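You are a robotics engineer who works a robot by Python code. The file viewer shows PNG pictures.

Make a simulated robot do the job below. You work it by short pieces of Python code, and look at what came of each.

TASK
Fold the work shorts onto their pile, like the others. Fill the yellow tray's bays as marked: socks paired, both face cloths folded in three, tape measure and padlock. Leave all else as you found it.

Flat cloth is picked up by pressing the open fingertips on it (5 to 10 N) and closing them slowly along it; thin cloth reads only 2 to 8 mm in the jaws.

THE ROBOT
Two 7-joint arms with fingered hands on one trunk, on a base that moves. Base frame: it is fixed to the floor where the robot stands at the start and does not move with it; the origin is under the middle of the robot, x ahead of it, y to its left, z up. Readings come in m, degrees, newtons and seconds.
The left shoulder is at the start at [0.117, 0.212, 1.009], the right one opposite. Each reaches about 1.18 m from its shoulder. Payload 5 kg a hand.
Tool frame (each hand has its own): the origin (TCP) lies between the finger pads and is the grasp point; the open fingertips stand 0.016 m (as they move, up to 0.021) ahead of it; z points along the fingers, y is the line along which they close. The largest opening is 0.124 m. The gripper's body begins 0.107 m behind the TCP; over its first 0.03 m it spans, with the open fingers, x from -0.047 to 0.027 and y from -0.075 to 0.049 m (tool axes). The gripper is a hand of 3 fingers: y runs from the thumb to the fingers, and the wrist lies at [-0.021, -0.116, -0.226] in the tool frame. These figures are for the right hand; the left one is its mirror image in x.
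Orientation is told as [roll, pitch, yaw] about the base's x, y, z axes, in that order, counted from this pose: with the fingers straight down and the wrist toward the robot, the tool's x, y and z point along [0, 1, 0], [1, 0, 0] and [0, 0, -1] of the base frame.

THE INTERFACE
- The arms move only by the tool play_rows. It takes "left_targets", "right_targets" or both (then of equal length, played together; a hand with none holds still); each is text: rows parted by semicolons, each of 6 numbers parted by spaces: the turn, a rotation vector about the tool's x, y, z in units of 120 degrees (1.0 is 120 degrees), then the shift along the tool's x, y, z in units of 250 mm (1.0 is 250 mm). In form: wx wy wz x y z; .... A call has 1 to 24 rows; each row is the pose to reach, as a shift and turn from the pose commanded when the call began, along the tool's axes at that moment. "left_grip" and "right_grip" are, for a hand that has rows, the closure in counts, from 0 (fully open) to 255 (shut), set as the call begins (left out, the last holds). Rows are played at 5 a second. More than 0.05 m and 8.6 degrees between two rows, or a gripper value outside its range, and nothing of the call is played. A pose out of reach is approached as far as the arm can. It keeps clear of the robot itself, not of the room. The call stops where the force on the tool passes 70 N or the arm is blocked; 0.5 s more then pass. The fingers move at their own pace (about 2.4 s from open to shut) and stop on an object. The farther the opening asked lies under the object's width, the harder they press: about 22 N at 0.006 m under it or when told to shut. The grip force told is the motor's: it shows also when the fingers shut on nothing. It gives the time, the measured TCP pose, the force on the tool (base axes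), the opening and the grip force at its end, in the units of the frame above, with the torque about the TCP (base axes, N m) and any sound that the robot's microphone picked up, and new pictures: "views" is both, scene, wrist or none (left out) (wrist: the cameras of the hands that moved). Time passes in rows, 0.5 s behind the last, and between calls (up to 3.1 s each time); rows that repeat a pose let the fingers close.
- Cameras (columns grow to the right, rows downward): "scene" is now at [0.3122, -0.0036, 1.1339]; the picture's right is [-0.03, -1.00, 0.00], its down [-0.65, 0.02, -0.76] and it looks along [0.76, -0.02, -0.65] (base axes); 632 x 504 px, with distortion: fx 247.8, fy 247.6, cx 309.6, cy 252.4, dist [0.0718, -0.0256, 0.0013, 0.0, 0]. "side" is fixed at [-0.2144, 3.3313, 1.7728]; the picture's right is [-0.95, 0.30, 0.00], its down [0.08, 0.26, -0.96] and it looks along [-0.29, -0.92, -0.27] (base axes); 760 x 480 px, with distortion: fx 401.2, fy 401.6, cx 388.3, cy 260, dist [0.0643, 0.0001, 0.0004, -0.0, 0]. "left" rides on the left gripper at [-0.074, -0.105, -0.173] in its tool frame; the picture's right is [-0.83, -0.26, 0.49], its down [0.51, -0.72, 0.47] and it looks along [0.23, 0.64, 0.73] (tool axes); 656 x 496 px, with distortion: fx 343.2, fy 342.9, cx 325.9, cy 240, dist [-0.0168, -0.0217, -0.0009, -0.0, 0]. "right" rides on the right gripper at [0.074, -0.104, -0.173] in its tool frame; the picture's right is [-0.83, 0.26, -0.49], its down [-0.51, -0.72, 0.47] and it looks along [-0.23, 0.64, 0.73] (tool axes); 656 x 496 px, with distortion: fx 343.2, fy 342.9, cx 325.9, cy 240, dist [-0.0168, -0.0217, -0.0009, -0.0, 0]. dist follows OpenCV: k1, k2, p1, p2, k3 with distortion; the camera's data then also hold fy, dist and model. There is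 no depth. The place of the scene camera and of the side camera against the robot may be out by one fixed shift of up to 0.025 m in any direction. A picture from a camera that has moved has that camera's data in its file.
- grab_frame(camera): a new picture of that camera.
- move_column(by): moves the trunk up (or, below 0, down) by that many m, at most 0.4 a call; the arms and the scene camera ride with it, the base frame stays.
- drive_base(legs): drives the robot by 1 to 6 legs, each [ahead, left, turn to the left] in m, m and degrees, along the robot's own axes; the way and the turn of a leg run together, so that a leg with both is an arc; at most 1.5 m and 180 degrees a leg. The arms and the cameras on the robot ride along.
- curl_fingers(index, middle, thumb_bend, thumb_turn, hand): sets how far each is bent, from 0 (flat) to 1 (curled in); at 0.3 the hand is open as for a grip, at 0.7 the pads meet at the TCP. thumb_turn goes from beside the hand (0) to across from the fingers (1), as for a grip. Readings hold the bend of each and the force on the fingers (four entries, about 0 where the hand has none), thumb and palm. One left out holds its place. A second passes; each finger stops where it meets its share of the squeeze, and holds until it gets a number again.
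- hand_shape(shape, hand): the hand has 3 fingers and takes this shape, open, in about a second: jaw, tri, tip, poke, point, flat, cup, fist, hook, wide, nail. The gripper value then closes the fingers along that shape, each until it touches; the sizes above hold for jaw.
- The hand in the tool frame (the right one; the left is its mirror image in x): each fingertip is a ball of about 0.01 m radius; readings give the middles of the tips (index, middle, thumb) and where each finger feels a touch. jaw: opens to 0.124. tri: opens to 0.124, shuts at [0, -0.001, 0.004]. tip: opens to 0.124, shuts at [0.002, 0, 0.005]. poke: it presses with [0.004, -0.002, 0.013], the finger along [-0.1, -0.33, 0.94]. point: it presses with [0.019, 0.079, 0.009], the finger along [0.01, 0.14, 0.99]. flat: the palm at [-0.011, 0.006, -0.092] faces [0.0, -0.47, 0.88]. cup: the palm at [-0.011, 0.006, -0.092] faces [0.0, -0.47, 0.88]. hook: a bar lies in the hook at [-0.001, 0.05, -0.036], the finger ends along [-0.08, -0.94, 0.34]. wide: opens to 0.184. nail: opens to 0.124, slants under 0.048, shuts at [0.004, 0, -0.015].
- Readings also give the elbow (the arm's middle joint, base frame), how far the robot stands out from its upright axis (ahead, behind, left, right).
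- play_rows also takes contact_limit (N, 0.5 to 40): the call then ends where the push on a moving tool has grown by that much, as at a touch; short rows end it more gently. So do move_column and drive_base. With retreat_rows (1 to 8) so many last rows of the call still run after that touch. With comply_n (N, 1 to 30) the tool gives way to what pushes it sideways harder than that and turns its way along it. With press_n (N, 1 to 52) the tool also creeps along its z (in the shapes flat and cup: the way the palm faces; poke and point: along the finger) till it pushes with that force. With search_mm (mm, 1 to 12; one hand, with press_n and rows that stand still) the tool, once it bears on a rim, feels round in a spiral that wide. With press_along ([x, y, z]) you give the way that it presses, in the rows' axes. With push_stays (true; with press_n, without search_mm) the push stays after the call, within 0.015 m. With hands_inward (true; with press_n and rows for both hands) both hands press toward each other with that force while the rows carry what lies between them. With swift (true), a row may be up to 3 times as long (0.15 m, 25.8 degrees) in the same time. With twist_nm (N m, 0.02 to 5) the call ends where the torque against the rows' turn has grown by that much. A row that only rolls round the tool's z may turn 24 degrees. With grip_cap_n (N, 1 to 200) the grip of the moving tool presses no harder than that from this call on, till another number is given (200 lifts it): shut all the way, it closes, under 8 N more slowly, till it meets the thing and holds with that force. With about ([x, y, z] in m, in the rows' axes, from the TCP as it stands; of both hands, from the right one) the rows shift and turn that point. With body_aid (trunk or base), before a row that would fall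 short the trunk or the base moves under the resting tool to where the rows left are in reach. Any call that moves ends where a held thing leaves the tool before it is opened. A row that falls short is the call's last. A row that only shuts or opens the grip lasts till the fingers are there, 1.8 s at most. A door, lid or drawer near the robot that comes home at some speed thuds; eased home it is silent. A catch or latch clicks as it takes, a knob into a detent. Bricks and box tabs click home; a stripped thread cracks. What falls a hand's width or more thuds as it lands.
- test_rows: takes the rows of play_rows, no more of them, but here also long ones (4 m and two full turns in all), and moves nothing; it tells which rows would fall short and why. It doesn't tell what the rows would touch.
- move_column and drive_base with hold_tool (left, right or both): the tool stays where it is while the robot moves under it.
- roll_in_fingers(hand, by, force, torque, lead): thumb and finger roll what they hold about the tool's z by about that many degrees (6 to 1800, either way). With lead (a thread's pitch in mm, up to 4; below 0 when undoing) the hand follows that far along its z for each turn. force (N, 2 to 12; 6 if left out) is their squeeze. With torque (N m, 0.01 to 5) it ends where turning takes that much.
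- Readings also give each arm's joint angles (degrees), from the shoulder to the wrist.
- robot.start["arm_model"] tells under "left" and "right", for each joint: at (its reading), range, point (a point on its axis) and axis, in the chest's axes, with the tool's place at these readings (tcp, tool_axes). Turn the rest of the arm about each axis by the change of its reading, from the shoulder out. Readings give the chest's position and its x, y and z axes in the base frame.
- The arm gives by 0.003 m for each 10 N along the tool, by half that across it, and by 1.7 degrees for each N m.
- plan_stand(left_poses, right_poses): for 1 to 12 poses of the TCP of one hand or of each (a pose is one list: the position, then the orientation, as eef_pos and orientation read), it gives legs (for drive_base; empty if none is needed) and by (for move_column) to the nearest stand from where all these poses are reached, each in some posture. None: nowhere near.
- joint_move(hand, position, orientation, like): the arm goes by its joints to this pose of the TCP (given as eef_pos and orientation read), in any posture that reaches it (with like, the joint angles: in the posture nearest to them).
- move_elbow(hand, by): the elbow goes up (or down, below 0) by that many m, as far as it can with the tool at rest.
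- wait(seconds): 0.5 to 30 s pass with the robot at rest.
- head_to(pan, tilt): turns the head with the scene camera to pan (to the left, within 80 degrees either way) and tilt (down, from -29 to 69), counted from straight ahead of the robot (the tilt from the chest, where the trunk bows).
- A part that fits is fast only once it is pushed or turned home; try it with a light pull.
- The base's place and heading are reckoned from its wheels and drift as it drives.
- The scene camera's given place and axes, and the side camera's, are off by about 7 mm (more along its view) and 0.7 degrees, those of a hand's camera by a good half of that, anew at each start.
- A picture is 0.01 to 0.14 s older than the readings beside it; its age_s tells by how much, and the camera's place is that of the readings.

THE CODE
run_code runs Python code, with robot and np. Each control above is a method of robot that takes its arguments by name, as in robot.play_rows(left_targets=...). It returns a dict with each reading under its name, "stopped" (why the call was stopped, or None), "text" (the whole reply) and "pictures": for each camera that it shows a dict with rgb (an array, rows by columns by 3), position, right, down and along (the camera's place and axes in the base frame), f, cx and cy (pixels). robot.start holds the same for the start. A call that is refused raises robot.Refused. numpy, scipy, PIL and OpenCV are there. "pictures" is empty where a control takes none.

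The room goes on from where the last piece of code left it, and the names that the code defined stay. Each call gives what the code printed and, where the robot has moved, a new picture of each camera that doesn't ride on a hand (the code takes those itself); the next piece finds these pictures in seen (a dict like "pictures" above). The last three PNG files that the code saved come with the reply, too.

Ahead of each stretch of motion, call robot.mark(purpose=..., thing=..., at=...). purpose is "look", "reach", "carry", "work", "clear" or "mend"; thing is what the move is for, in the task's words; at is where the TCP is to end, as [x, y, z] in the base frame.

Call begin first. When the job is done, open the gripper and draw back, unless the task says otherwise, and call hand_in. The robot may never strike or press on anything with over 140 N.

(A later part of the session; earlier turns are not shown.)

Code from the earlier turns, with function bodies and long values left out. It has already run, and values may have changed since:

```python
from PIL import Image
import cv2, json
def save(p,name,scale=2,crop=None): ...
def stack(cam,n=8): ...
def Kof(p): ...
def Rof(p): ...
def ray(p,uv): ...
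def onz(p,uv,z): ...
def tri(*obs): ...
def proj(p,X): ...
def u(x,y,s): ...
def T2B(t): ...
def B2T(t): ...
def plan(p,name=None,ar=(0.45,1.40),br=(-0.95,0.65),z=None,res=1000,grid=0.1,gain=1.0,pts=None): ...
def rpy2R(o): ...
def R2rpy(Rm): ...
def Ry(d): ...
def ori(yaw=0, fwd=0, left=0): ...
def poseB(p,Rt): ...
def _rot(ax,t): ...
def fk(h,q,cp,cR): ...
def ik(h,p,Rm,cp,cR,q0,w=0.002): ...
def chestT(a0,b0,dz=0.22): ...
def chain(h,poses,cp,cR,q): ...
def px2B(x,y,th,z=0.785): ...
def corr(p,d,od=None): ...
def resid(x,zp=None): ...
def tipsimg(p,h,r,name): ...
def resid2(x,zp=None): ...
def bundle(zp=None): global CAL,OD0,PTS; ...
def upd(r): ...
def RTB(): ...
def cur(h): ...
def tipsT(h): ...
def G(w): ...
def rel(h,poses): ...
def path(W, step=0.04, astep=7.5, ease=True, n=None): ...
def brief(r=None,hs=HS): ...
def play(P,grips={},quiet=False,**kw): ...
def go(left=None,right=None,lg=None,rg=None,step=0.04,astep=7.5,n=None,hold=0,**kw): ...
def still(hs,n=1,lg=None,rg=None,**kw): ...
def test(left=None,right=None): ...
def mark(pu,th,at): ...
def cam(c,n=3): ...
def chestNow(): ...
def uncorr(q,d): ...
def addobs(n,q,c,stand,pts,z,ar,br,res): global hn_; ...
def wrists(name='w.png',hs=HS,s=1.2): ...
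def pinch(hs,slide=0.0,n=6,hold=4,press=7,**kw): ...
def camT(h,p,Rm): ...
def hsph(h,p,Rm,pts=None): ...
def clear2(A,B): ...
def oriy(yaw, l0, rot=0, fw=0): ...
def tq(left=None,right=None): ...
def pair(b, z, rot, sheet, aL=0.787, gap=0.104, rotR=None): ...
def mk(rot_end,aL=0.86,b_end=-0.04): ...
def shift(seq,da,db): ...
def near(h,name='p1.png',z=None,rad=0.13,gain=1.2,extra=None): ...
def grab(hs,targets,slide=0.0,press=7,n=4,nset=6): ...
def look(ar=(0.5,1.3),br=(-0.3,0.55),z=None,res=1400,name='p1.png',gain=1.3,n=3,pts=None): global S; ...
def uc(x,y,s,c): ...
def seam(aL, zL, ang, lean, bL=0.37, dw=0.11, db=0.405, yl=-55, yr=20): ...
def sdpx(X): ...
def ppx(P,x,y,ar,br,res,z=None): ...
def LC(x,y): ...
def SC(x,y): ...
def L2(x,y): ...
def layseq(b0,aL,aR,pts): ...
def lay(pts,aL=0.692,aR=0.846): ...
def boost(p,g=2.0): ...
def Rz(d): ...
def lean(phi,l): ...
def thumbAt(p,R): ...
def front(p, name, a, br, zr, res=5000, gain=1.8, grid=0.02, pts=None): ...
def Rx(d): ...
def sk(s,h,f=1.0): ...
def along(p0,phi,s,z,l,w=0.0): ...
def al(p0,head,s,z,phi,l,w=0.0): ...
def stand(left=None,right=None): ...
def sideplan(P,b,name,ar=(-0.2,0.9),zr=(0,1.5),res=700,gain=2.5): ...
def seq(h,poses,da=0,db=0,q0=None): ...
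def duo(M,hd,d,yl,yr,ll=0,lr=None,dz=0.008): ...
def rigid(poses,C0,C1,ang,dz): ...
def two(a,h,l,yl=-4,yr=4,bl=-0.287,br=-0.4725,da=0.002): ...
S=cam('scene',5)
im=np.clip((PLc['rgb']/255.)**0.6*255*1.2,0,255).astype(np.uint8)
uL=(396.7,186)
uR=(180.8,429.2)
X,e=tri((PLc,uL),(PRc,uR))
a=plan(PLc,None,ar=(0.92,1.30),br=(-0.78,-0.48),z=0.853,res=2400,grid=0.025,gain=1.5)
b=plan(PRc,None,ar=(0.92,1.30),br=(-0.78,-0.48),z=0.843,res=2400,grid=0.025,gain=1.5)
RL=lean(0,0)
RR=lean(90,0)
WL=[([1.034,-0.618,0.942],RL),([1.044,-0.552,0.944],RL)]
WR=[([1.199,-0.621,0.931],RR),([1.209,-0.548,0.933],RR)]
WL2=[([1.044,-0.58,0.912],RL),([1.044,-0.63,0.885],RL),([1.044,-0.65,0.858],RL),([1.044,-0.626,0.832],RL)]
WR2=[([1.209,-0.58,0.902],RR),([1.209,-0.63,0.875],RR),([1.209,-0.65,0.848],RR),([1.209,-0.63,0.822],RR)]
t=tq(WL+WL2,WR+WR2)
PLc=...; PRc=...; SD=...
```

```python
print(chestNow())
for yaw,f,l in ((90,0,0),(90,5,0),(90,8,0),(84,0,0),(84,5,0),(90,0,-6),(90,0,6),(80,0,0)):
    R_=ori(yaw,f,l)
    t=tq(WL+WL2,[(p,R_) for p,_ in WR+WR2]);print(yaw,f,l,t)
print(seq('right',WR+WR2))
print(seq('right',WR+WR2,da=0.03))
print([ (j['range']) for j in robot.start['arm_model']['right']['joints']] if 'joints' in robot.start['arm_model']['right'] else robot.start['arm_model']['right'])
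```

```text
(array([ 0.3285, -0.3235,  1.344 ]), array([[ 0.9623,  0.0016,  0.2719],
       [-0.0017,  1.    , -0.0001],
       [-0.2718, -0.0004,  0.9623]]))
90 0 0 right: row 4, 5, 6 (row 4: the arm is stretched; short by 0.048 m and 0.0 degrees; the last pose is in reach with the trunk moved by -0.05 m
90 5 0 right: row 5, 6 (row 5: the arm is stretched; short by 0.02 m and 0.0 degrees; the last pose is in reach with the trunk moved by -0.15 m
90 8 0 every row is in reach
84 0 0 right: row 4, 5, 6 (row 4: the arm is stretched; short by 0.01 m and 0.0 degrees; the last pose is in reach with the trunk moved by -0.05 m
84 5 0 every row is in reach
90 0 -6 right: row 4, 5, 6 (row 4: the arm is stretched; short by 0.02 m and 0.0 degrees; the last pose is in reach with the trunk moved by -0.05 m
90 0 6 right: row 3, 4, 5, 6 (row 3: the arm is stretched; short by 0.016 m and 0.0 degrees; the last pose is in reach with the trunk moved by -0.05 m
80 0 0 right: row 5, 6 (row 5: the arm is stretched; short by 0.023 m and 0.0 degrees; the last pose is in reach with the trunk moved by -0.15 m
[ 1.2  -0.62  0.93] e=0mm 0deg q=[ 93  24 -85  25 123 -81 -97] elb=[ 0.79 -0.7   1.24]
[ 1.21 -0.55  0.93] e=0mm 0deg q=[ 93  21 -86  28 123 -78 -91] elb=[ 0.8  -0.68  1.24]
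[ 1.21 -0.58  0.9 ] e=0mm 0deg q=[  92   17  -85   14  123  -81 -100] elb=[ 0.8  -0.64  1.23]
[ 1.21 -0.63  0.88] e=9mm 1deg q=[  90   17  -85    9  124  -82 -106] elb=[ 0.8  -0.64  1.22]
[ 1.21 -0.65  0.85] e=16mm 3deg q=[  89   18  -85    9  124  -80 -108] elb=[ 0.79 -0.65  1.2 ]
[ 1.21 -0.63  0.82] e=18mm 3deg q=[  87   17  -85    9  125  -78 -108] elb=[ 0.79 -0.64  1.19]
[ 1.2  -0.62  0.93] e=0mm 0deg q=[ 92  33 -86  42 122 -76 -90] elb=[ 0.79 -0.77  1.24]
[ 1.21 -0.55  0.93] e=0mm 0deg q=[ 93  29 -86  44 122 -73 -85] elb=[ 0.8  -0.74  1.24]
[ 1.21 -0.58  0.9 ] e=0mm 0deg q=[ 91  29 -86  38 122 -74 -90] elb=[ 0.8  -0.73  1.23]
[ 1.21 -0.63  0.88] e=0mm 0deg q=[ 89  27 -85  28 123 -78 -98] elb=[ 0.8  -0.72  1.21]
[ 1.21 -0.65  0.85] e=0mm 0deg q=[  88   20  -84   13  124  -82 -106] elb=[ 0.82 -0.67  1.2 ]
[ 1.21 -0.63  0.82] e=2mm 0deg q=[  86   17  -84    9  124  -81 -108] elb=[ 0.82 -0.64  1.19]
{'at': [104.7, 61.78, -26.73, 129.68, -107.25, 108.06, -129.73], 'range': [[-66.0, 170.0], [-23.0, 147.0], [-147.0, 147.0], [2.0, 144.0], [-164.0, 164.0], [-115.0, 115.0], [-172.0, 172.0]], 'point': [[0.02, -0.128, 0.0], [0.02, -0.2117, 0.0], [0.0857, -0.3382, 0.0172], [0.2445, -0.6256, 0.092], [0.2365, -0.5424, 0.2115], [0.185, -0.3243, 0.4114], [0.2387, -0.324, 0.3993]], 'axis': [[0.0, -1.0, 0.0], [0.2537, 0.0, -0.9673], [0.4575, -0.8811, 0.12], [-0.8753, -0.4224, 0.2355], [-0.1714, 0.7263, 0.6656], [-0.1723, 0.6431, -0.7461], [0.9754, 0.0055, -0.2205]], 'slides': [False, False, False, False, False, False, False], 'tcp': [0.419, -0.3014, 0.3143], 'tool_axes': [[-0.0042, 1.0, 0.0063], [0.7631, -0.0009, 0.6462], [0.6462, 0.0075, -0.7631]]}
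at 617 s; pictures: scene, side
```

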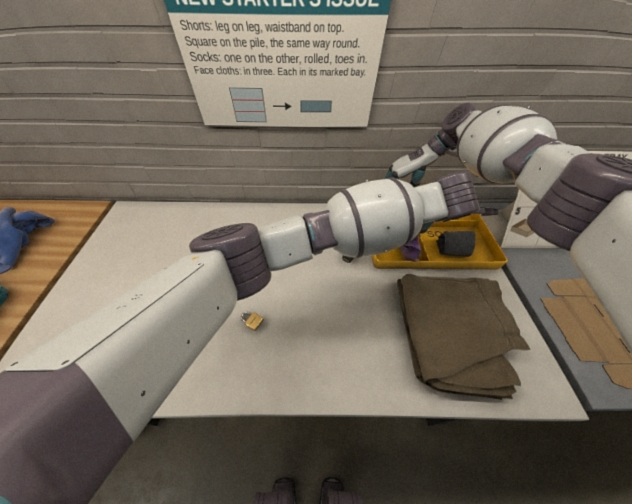

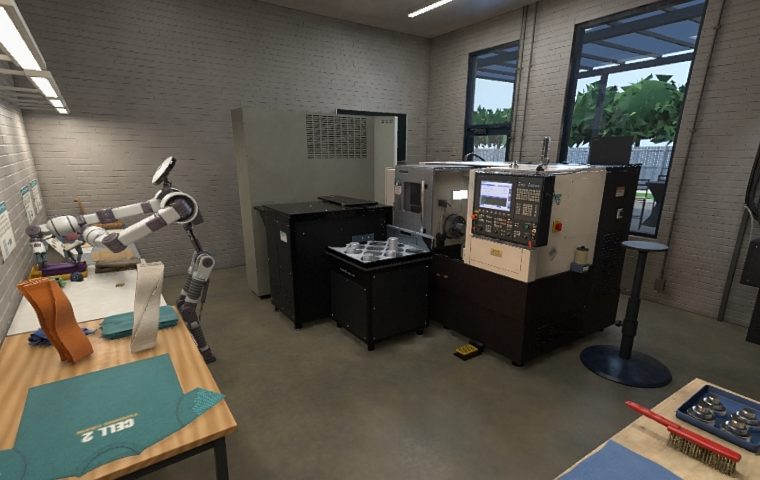

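```python
RR=ori(85,7,0)
WR=[(WR[0][0],ori(88,3,0)),(WR[1][0],RR)];WR2=[(p,RR) for p,_ in WR2]
t=tq(WL+WL2,WR+WR2);print(t)
def both(name='w.png',s=1.4,g=0.75):
    global PLc,PRc
    PLc=cam('left',3);PRc=cam('right',3)
    im=np.hstack([cv2.resize(P_['rgb'],None,fx=s,fy=s,interpolation=cv2.INTER_CUBIC) for P_ in (PLc,PRc)])
    Image.fromarray(np.clip((im/255.)**g*255,0,255).astype(np.uint8)).save(name)
if 'short' not in t:
    mark('mend','purple face cloth: tuck its dropped third back under',[1.209,-0.548,0.933])
    go(left=WL,right=WR,step=0.02)
    both()
    SD=robot.grab_frame(camera='side')['pictures']['side']; sideplan(SD,-0.56,'c.png',ar=(0.85,1.3),zr=(0.76,1.0),res=2500,gain=1.5)
    a=plan(PLc,None,ar=(0.92,1.30),br=(-0.74,-0.44),z=0.83,res=2400,grid=0.025,gain=1.5)
    b=plan(PRc,None,ar=(0.92,1.30),br=(-0.74,-0.44),z=0.82,res=2400,grid=0.025,gain=1.5)
    Image.fromarray(np.hstack([a,b])).save('a.png')
```

```text
every row is in reach
L [ 1.043  -0.552   0.9419] z [ 0.    0.01 -1.  ] y [1. 0. 0.] w 0.0 gf 22.6 F [ 2.6  0.1 -0.1] ff [0.0, 0.0, 0.0, 0.0, 0.0, 0.1] q [ 83   5 -81  84  30 -85  77] elb [ 0.79 -0.11  1.15]
R [ 1.2078 -0.5484  0.9315] z [ 0.12 -0.01 -0.99] y [0.08 1.   0.  ] w 0.0044 gf 21.6 F [-2.6  0.6 -0.2] ff [0.0, 0.0, 0.0, 0.1, 0.0, 0.0] q [ 92  31 -85  47 118 -64 -83] elb [ 0.76 -0.75  1.24]
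  > left joints allow a turn about the tool's z of: [150.0, -20.0]
  > right joints allow a turn about the tool's z of: [40.0, -20.0]
at 620 s; pictures: scene, side, w.png, c.png, a.png
```

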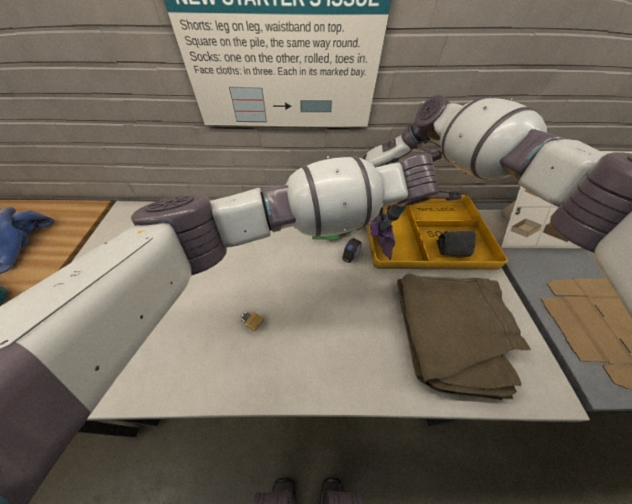

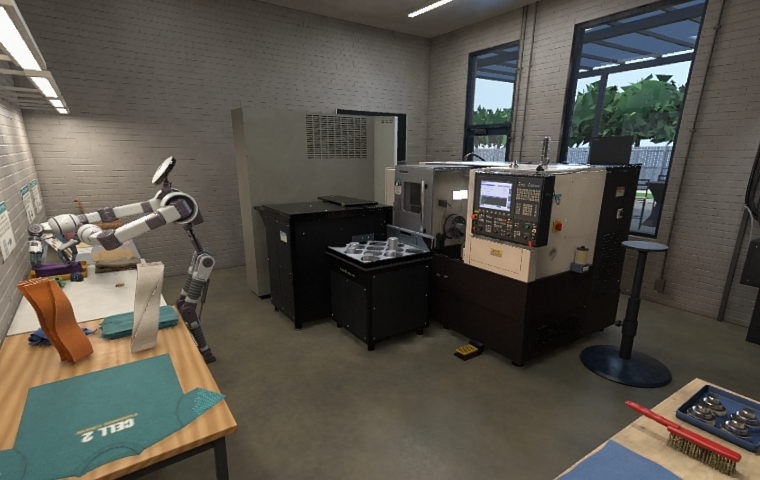

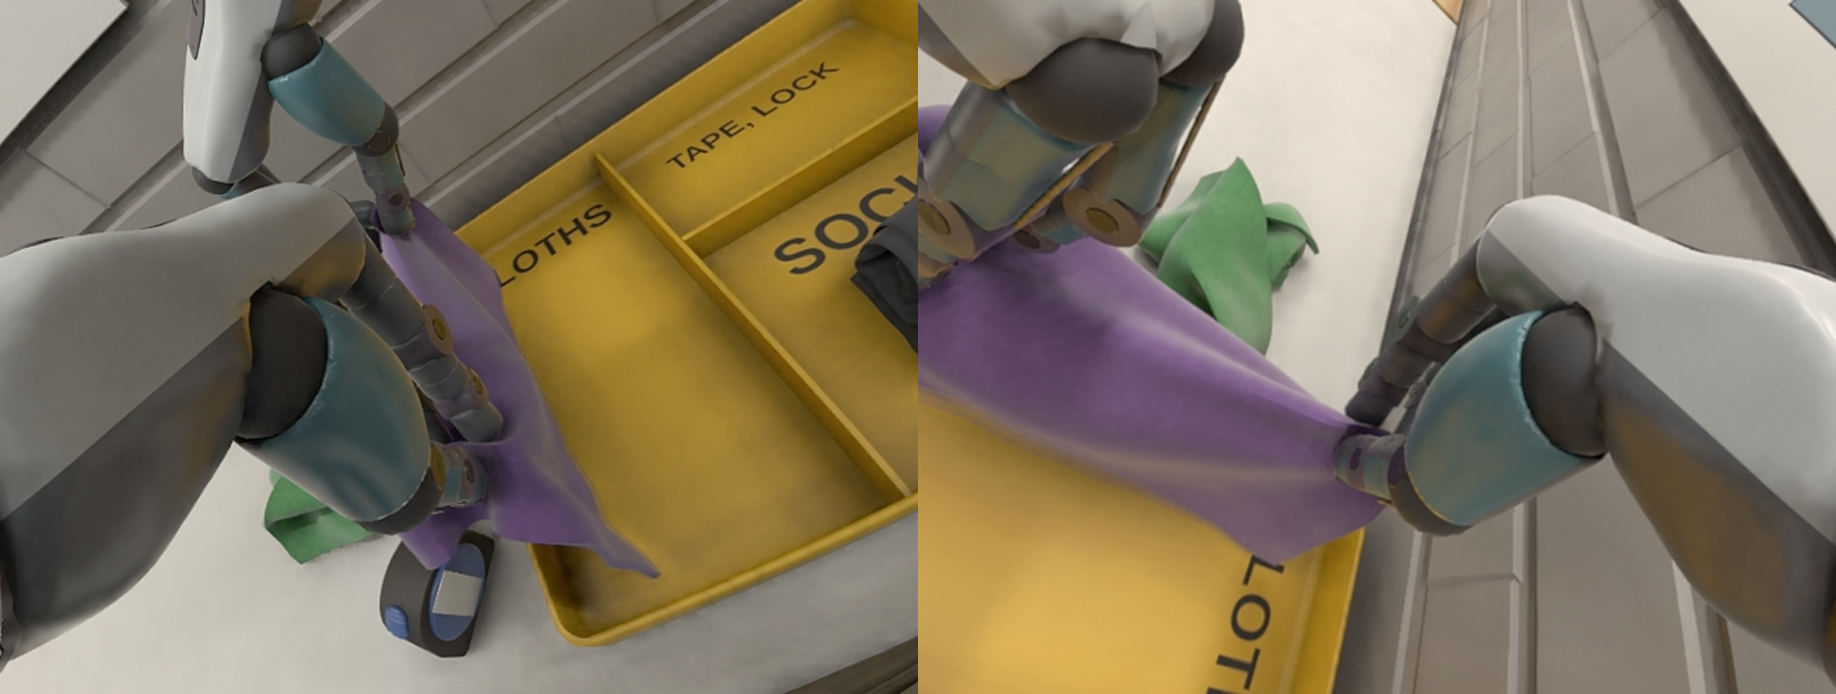

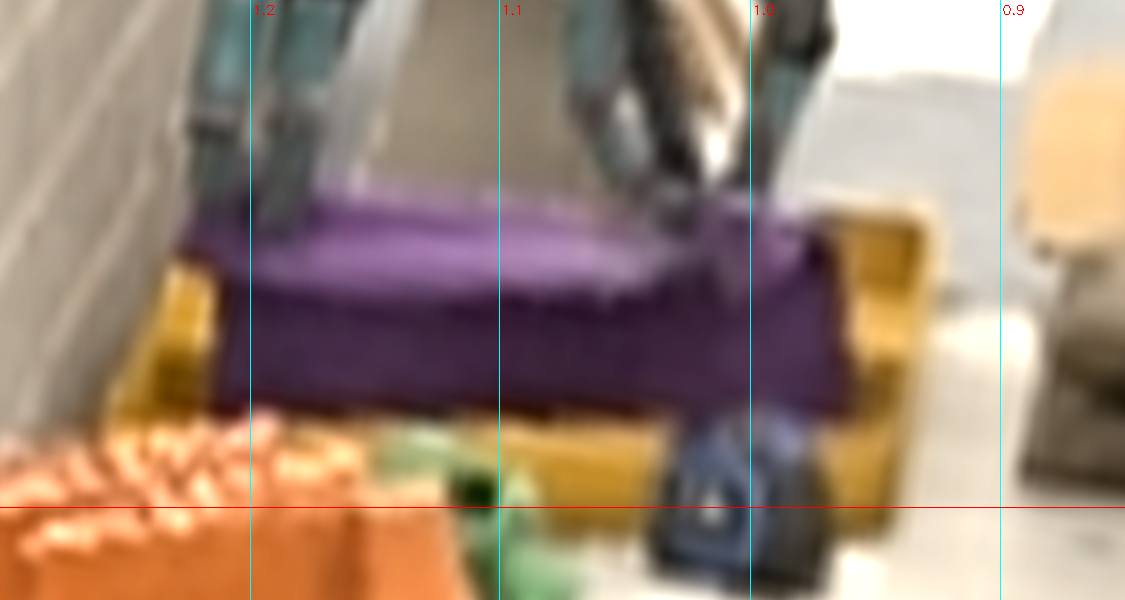

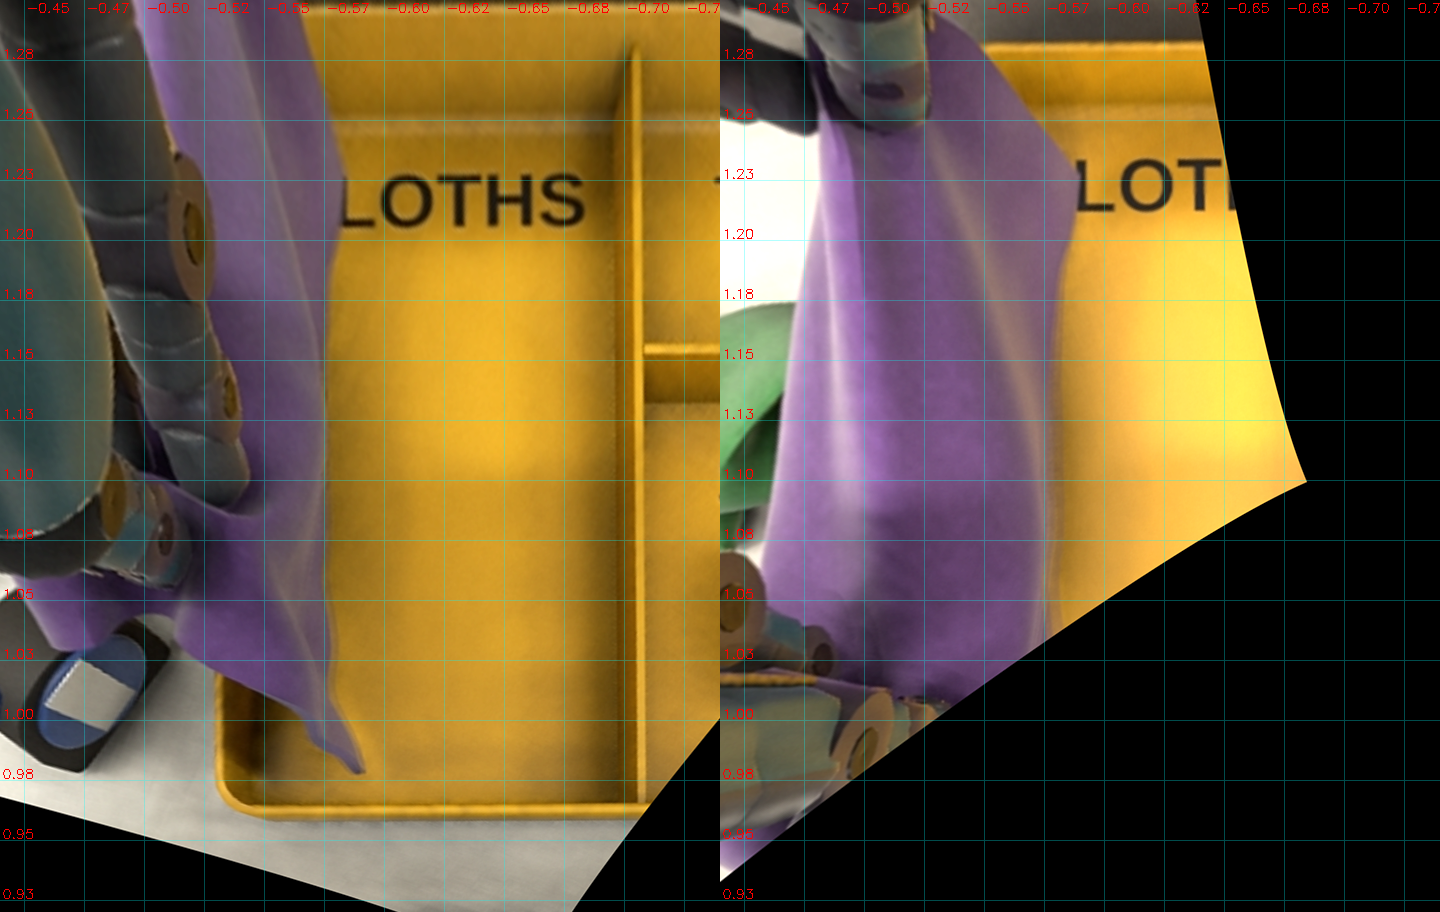

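```python
def bay(b,h,aL=1.043,aR=1.208): return ([aL,b+0.0,0.811+h],RL),([aR,b,0.801+h],RR)
pts=[(-0.556,0.116),(-0.59,0.103),(-0.624,0.078),(-0.645,0.056)]
mark('mend','purple face cloth: tuck its dropped third back under',[1.208,-0.645,0.857])
go(left=[bay(*p)[0] for p in pts],right=[bay(*p)[1] for p in pts],step=0.012)
both()
SD=robot.grab_frame(camera='side')['pictures']['side']; sideplan(SD,-0.62,'c.png',ar=(0.85,1.3),zr=(0.76,1.0),res=2500,gain=1.5)
a=plan(PLc,None,ar=(0.92,1.30),br=(-0.78,-0.48),z=0.83,res=2400,grid=0.025,gain=1.5)
b=plan(PRc,None,ar=(0.92,1.30),br=(-0.78,-0.48),z=0.82,res=2400,grid=0.025,gain=1.5)
Image.fromarray(np.hstack([a,b])).save('a.png')
```

```text
L [ 1.0435 -0.6446  0.8675] z [ 0. -0. -1.] y [ 1. -0.  0.] w 0.0 gf 21.7 F [ 3.4  0.3 -0.2] ff [0.1, 0.1, 0.0, 0.0, 0.1, 0.0] q [ 82  -7 -88  66  29 -76  80] elb [ 0.78 -0.21  1.15]
R [ 1.2085 -0.6444  0.8564] z [ 0.12  0.   -0.99] y [0.08 1.   0.01] w 0.0044 gf 21.6 F [-3.2  0.3  0.1] ff [0.1, 0.0, 0.1, 0.0, 0.0, 0.0] q [  87   27  -81   27  122  -70 -100] elb [ 0.77 -0.72  1.2 ]
  > left joints allow a turn about the tool's z of: [120.0, -20.0]
  > right joints allow a turn about the tool's z of: [50.0, 0.0]
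at 623 s; pictures: scene, side, w.png, c.png, a.png
```

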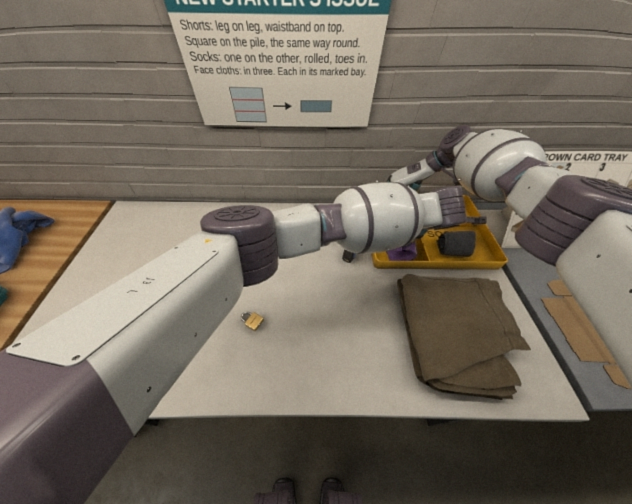

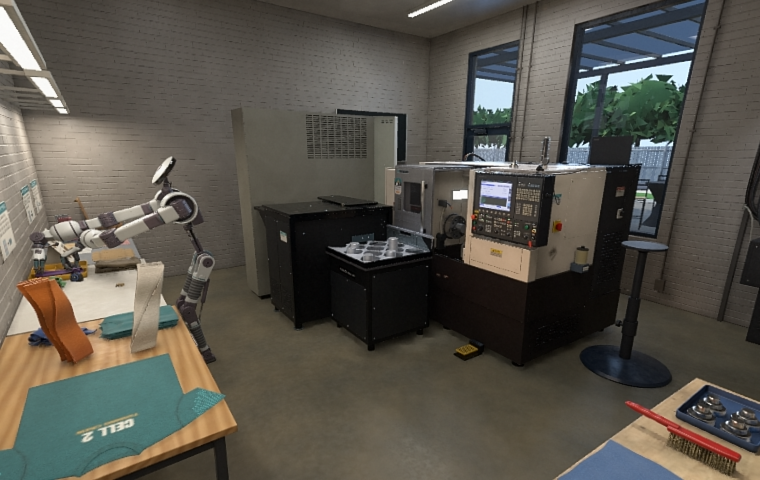

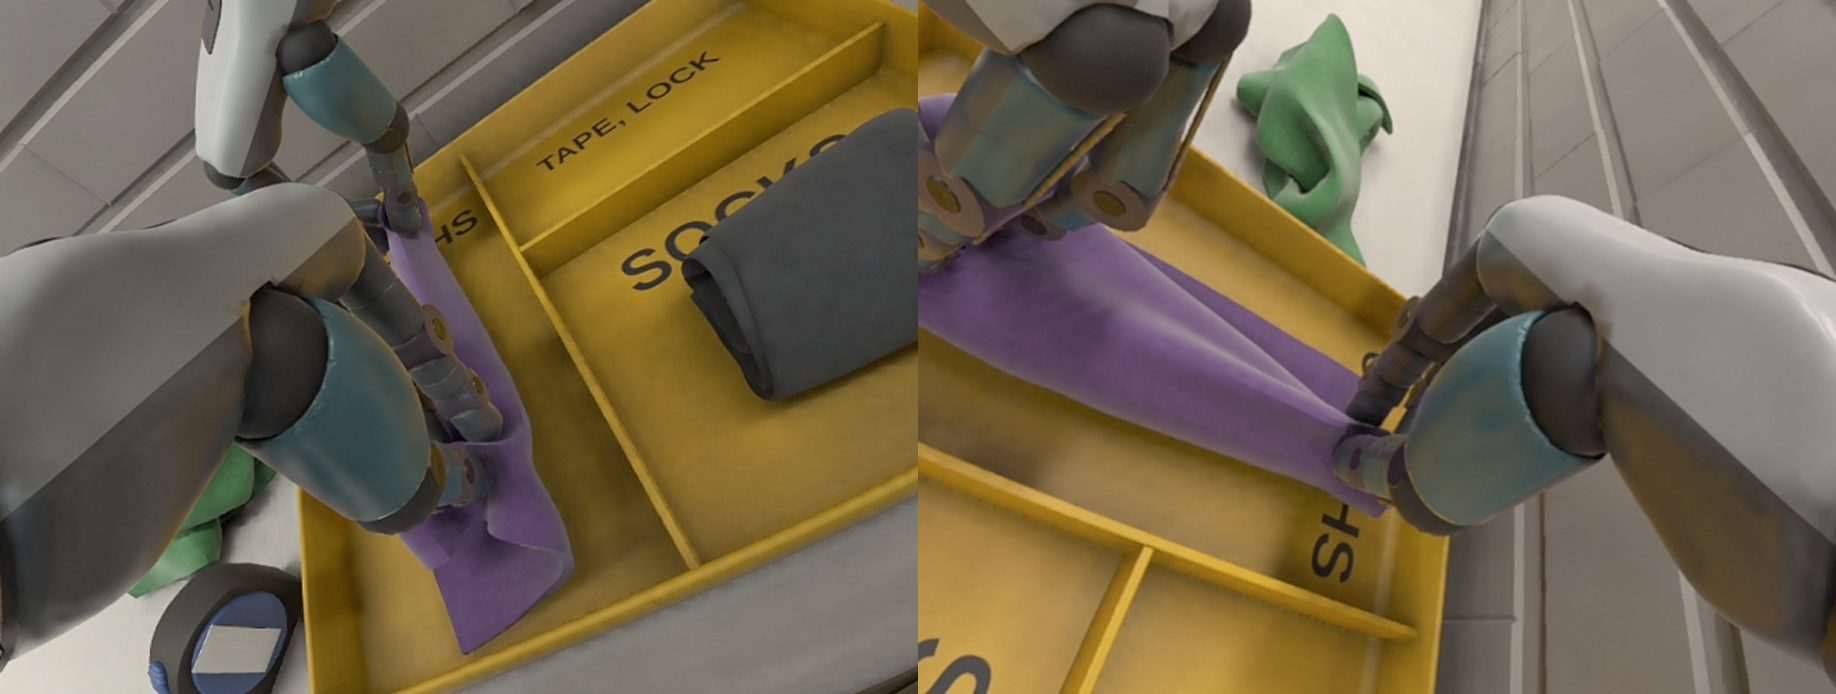

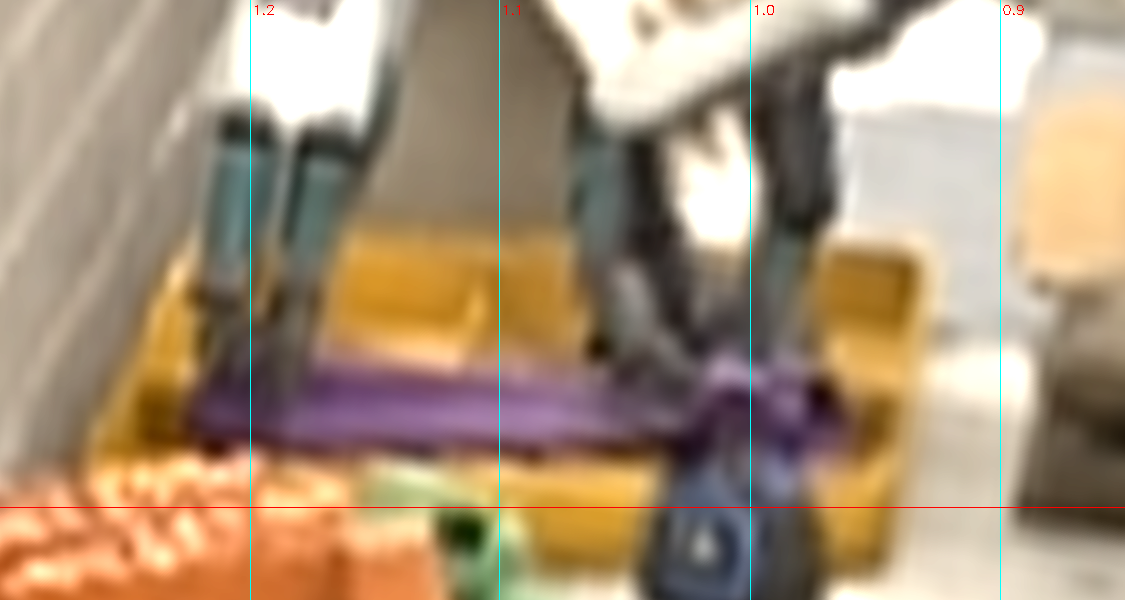

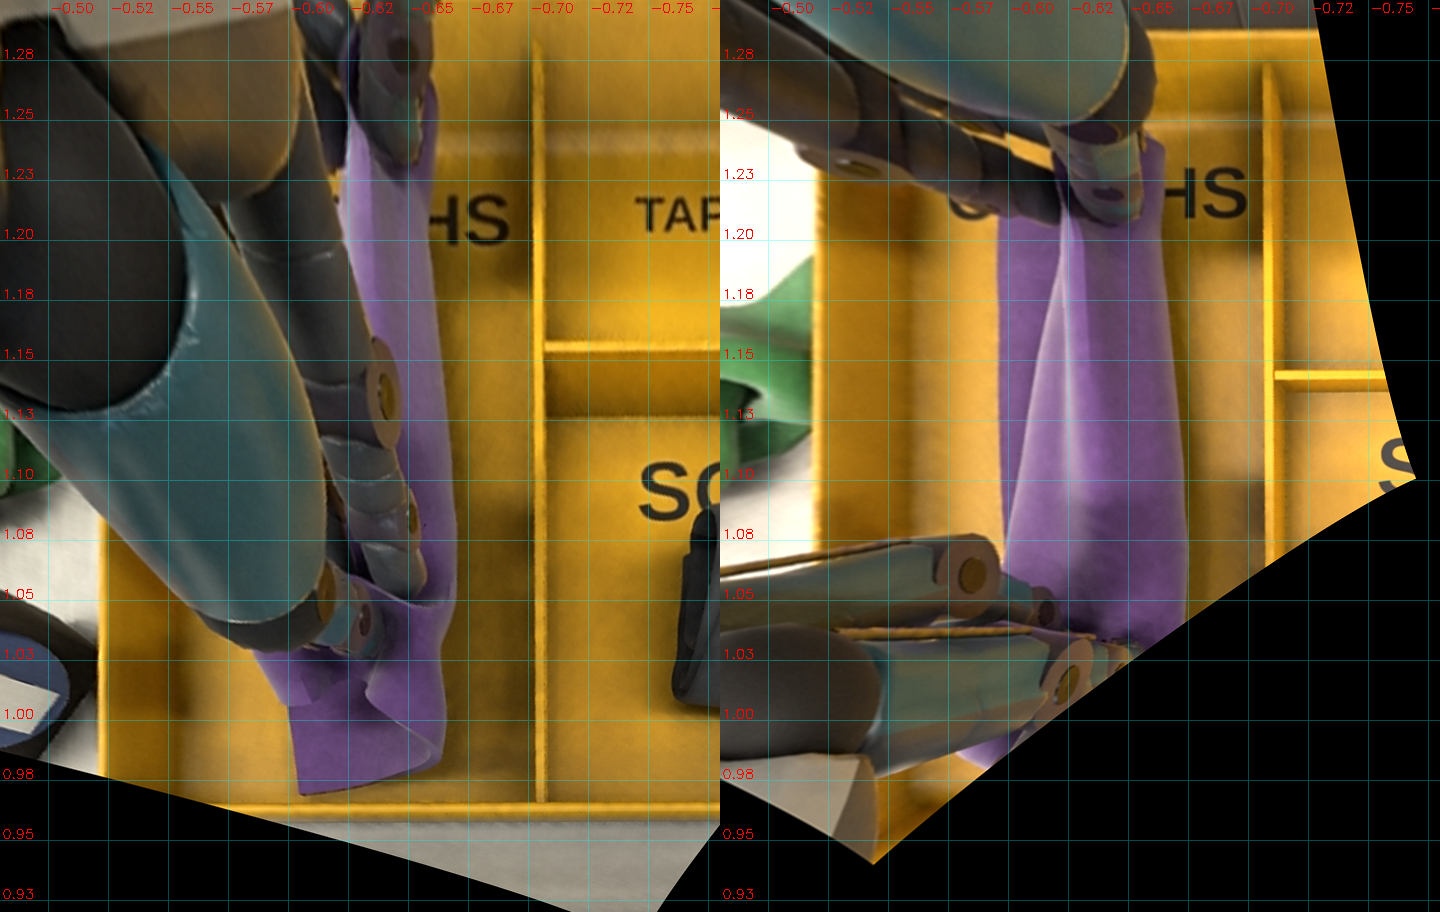

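```python
mark('carry','purple face cloth, folded in three',[1.208,-0.632,0.823])
pts=[(-0.642,0.04),(-0.633,0.024)]
go(left=[bay(*p)[0] for p in pts],right=[bay(*p)[1] for p in pts],step=0.012)
both('w0.png')
r=still(['left','right'],5,press_n=2)
both()
a=plan(PLc,None,ar=(0.92,1.30),br=(-0.78,-0.48),z=0.815,res=2400,grid=0.025,gain=1.5)
b=plan(PRc,None,ar=(0.92,1.30),br=(-0.78,-0.48),z=0.805,res=2400,grid=0.025,gain=1.5)
Image.fromarray(np.hstack([a,b])).save('a.png')
```

```text
L [ 1.0426 -0.6337  0.8368] z [-0. -0. -1.] y [ 1. -0.  0.] w 0.0 gf 22.3 F [ 5.3 -0.9  3.3] ff [0.0, 0.0, 0.0, 0.0, 0.1, 0.1] q [ 80  -6 -90  65  28 -74  81] elb [ 0.77 -0.2   1.13]
R [ 1.2079 -0.633   0.8266] z [ 0.12 -0.   -0.99] y [0.09 1.   0.01] w 0.0044 gf 21.6 F [-3.4  0.   3.7] ff [0.0, 0.1, 0.0, 0.1, 0.0, 0.0] q [  85   23  -80   20  121  -70 -104] elb [ 0.77 -0.69  1.18]
  > left joints allow a turn about the tool's z of: [110.0, -20.0]
  > right joints allow a turn about the tool's z of: [50.0, 0.0]
L [ 1.0432 -0.6332  0.838 ] z [-0. -0. -1.] y [ 1. -0.  0.] w 0.0 gf 22.1 F [ 4.1 -0.4  1.9] ff [0.0, 0.0, 0.1, 0.0, 0.1, 0.0] q [ 80  -6 -90  66  28 -74  81] elb [ 0.77 -0.2   1.13]
R [ 1.208  -0.6328  0.8282] z [ 0.12 -0.01 -0.99] y [0.09 1.   0.01] w 0.0044 gf 22.2 F [-3.6  0.4  1.7] ff [0.0, 0.1, 0.1, 0.0, 0.1, 0.0] q [  85   24  -80   22  121  -70 -103] elb [ 0.77 -0.7   1.19]
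  > left_mean force: [4.39, 0.66, 2.6]
  > right_mean force: [-3.72, -0.73, 2.44]
  > left joints allow a turn about the tool's z of: [110.0, -20.0]
  > right joints allow a turn about the tool's z of: [50.0, 0.0]
at 626 s; pictures: scene, side, w0.png, w.png, a.png
```

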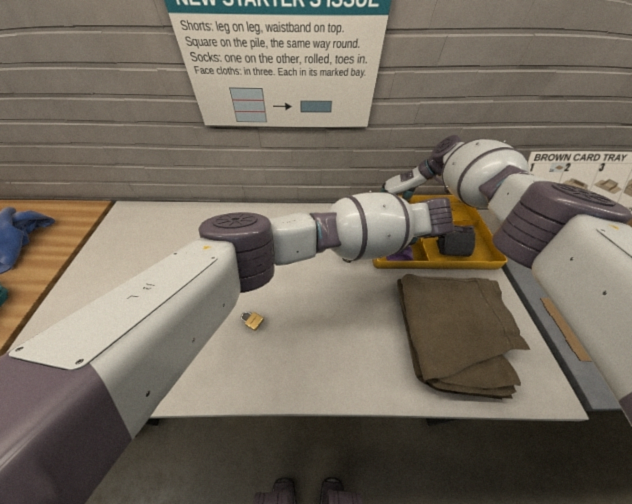

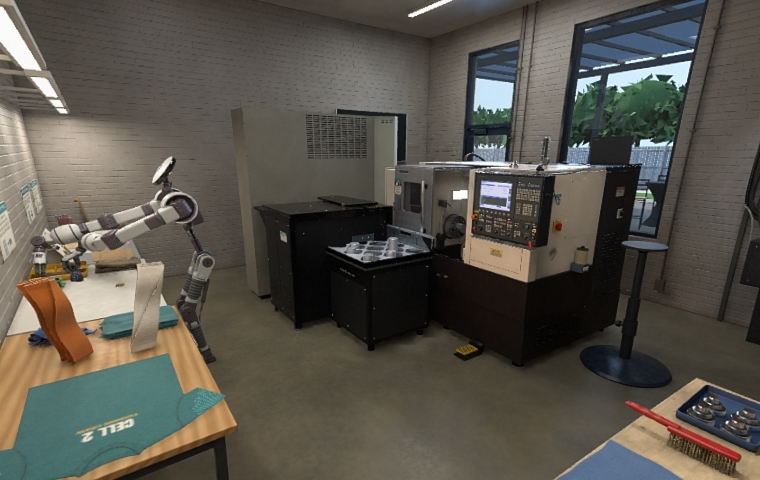

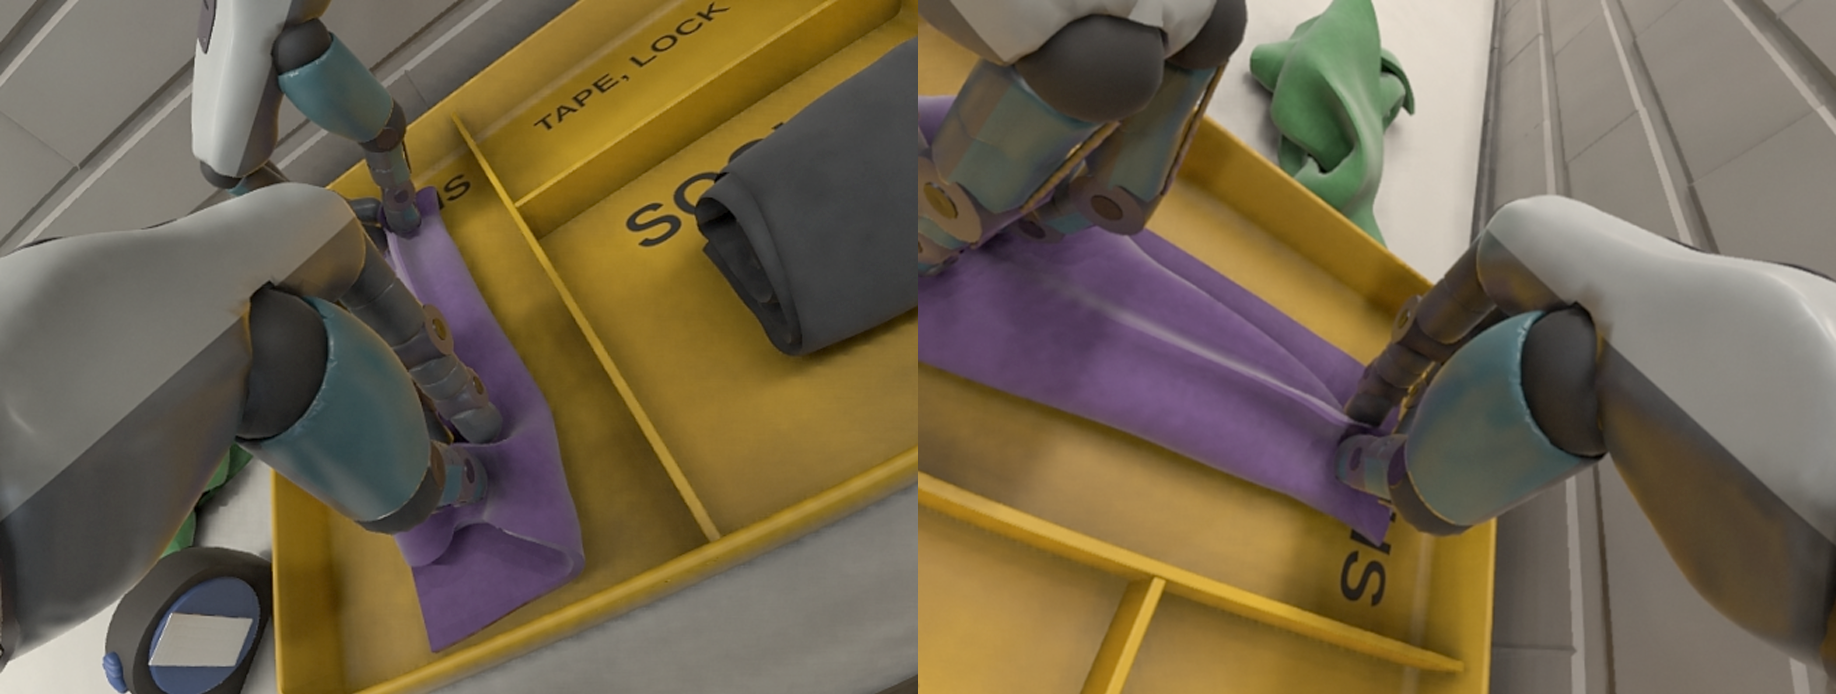

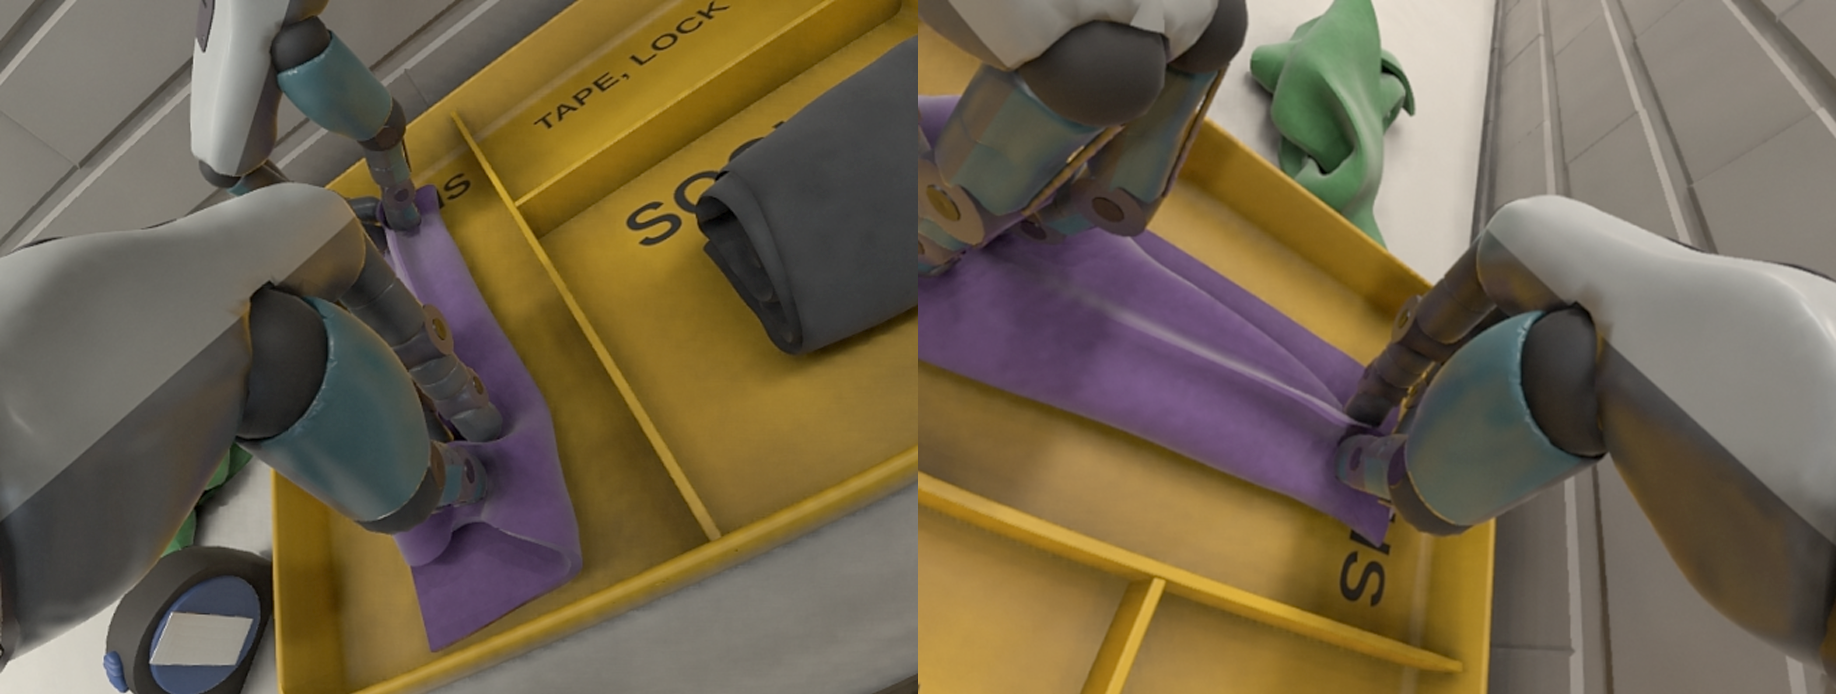

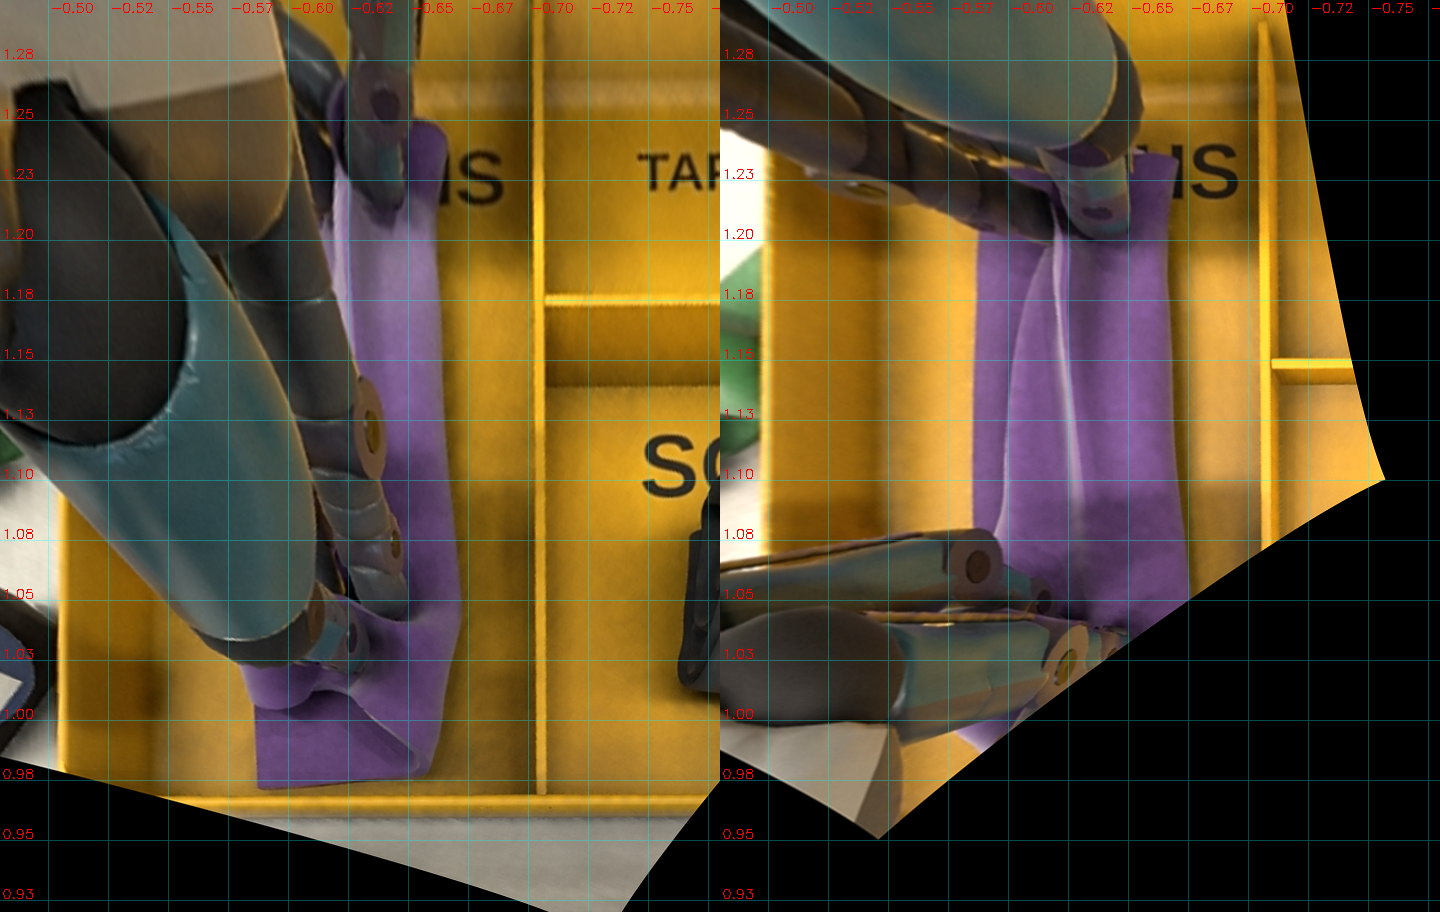

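```python
mark('clear','purple face cloth',[1.025,-0.633,0.838])
pl,Rl=cur('left');pr,Rr=cur('right')
n=5
P={'left':[(pl+np.array([-0.017,0,0])*min(1,(i+1)/4),Rl) for i in range(n)],'right':[(pr,Rr)]*n}
r=play(P,{'left':G(0.036),'right':G(0.04)},press_n=2)
both()
a=plan(PLc,None,ar=(0.92,1.30),br=(-0.78,-0.48),z=0.815,res=2400,grid=0.025,gain=1.5)
b=plan(PRc,None,ar=(0.92,1.30),br=(-0.78,-0.48),z=0.805,res=2400,grid=0.025,gain=1.5)
Image.fromarray(np.hstack([a,b])).save('a.png')
```

```text
L [ 1.0253 -0.6339  0.8363] z [-0. -0. -1.] y [ 1. -0. -0.] w 0.0326 gf 13.5 F [-0.1 -0.1  0.2] ff [0.0, 0.0, 0.1, 0.0, 0.0, 0.1] q [ 79  -6 -90  68  28 -76  82] elb [ 0.77 -0.2   1.13]
R [ 1.2091 -0.6333  0.8268] z [ 0.12 -0.01 -0.99] y [0.08 1.   0.01] w 0.0411 gf 0.0 F [ 0.6  0.1 -0.1] ff [0.0, 0.0, 0.0, 0.0, 0.1, 0.1] q [  85   23  -80   21  121  -70 -103] elb [ 0.77 -0.69  1.19]
  > left joints allow a turn about the tool's z of: [120.0, -30.0]
  > right joints allow a turn about the tool's z of: [50.0, 0.0]
at 628 s; pictures: scene, side, w.png, a.png
```

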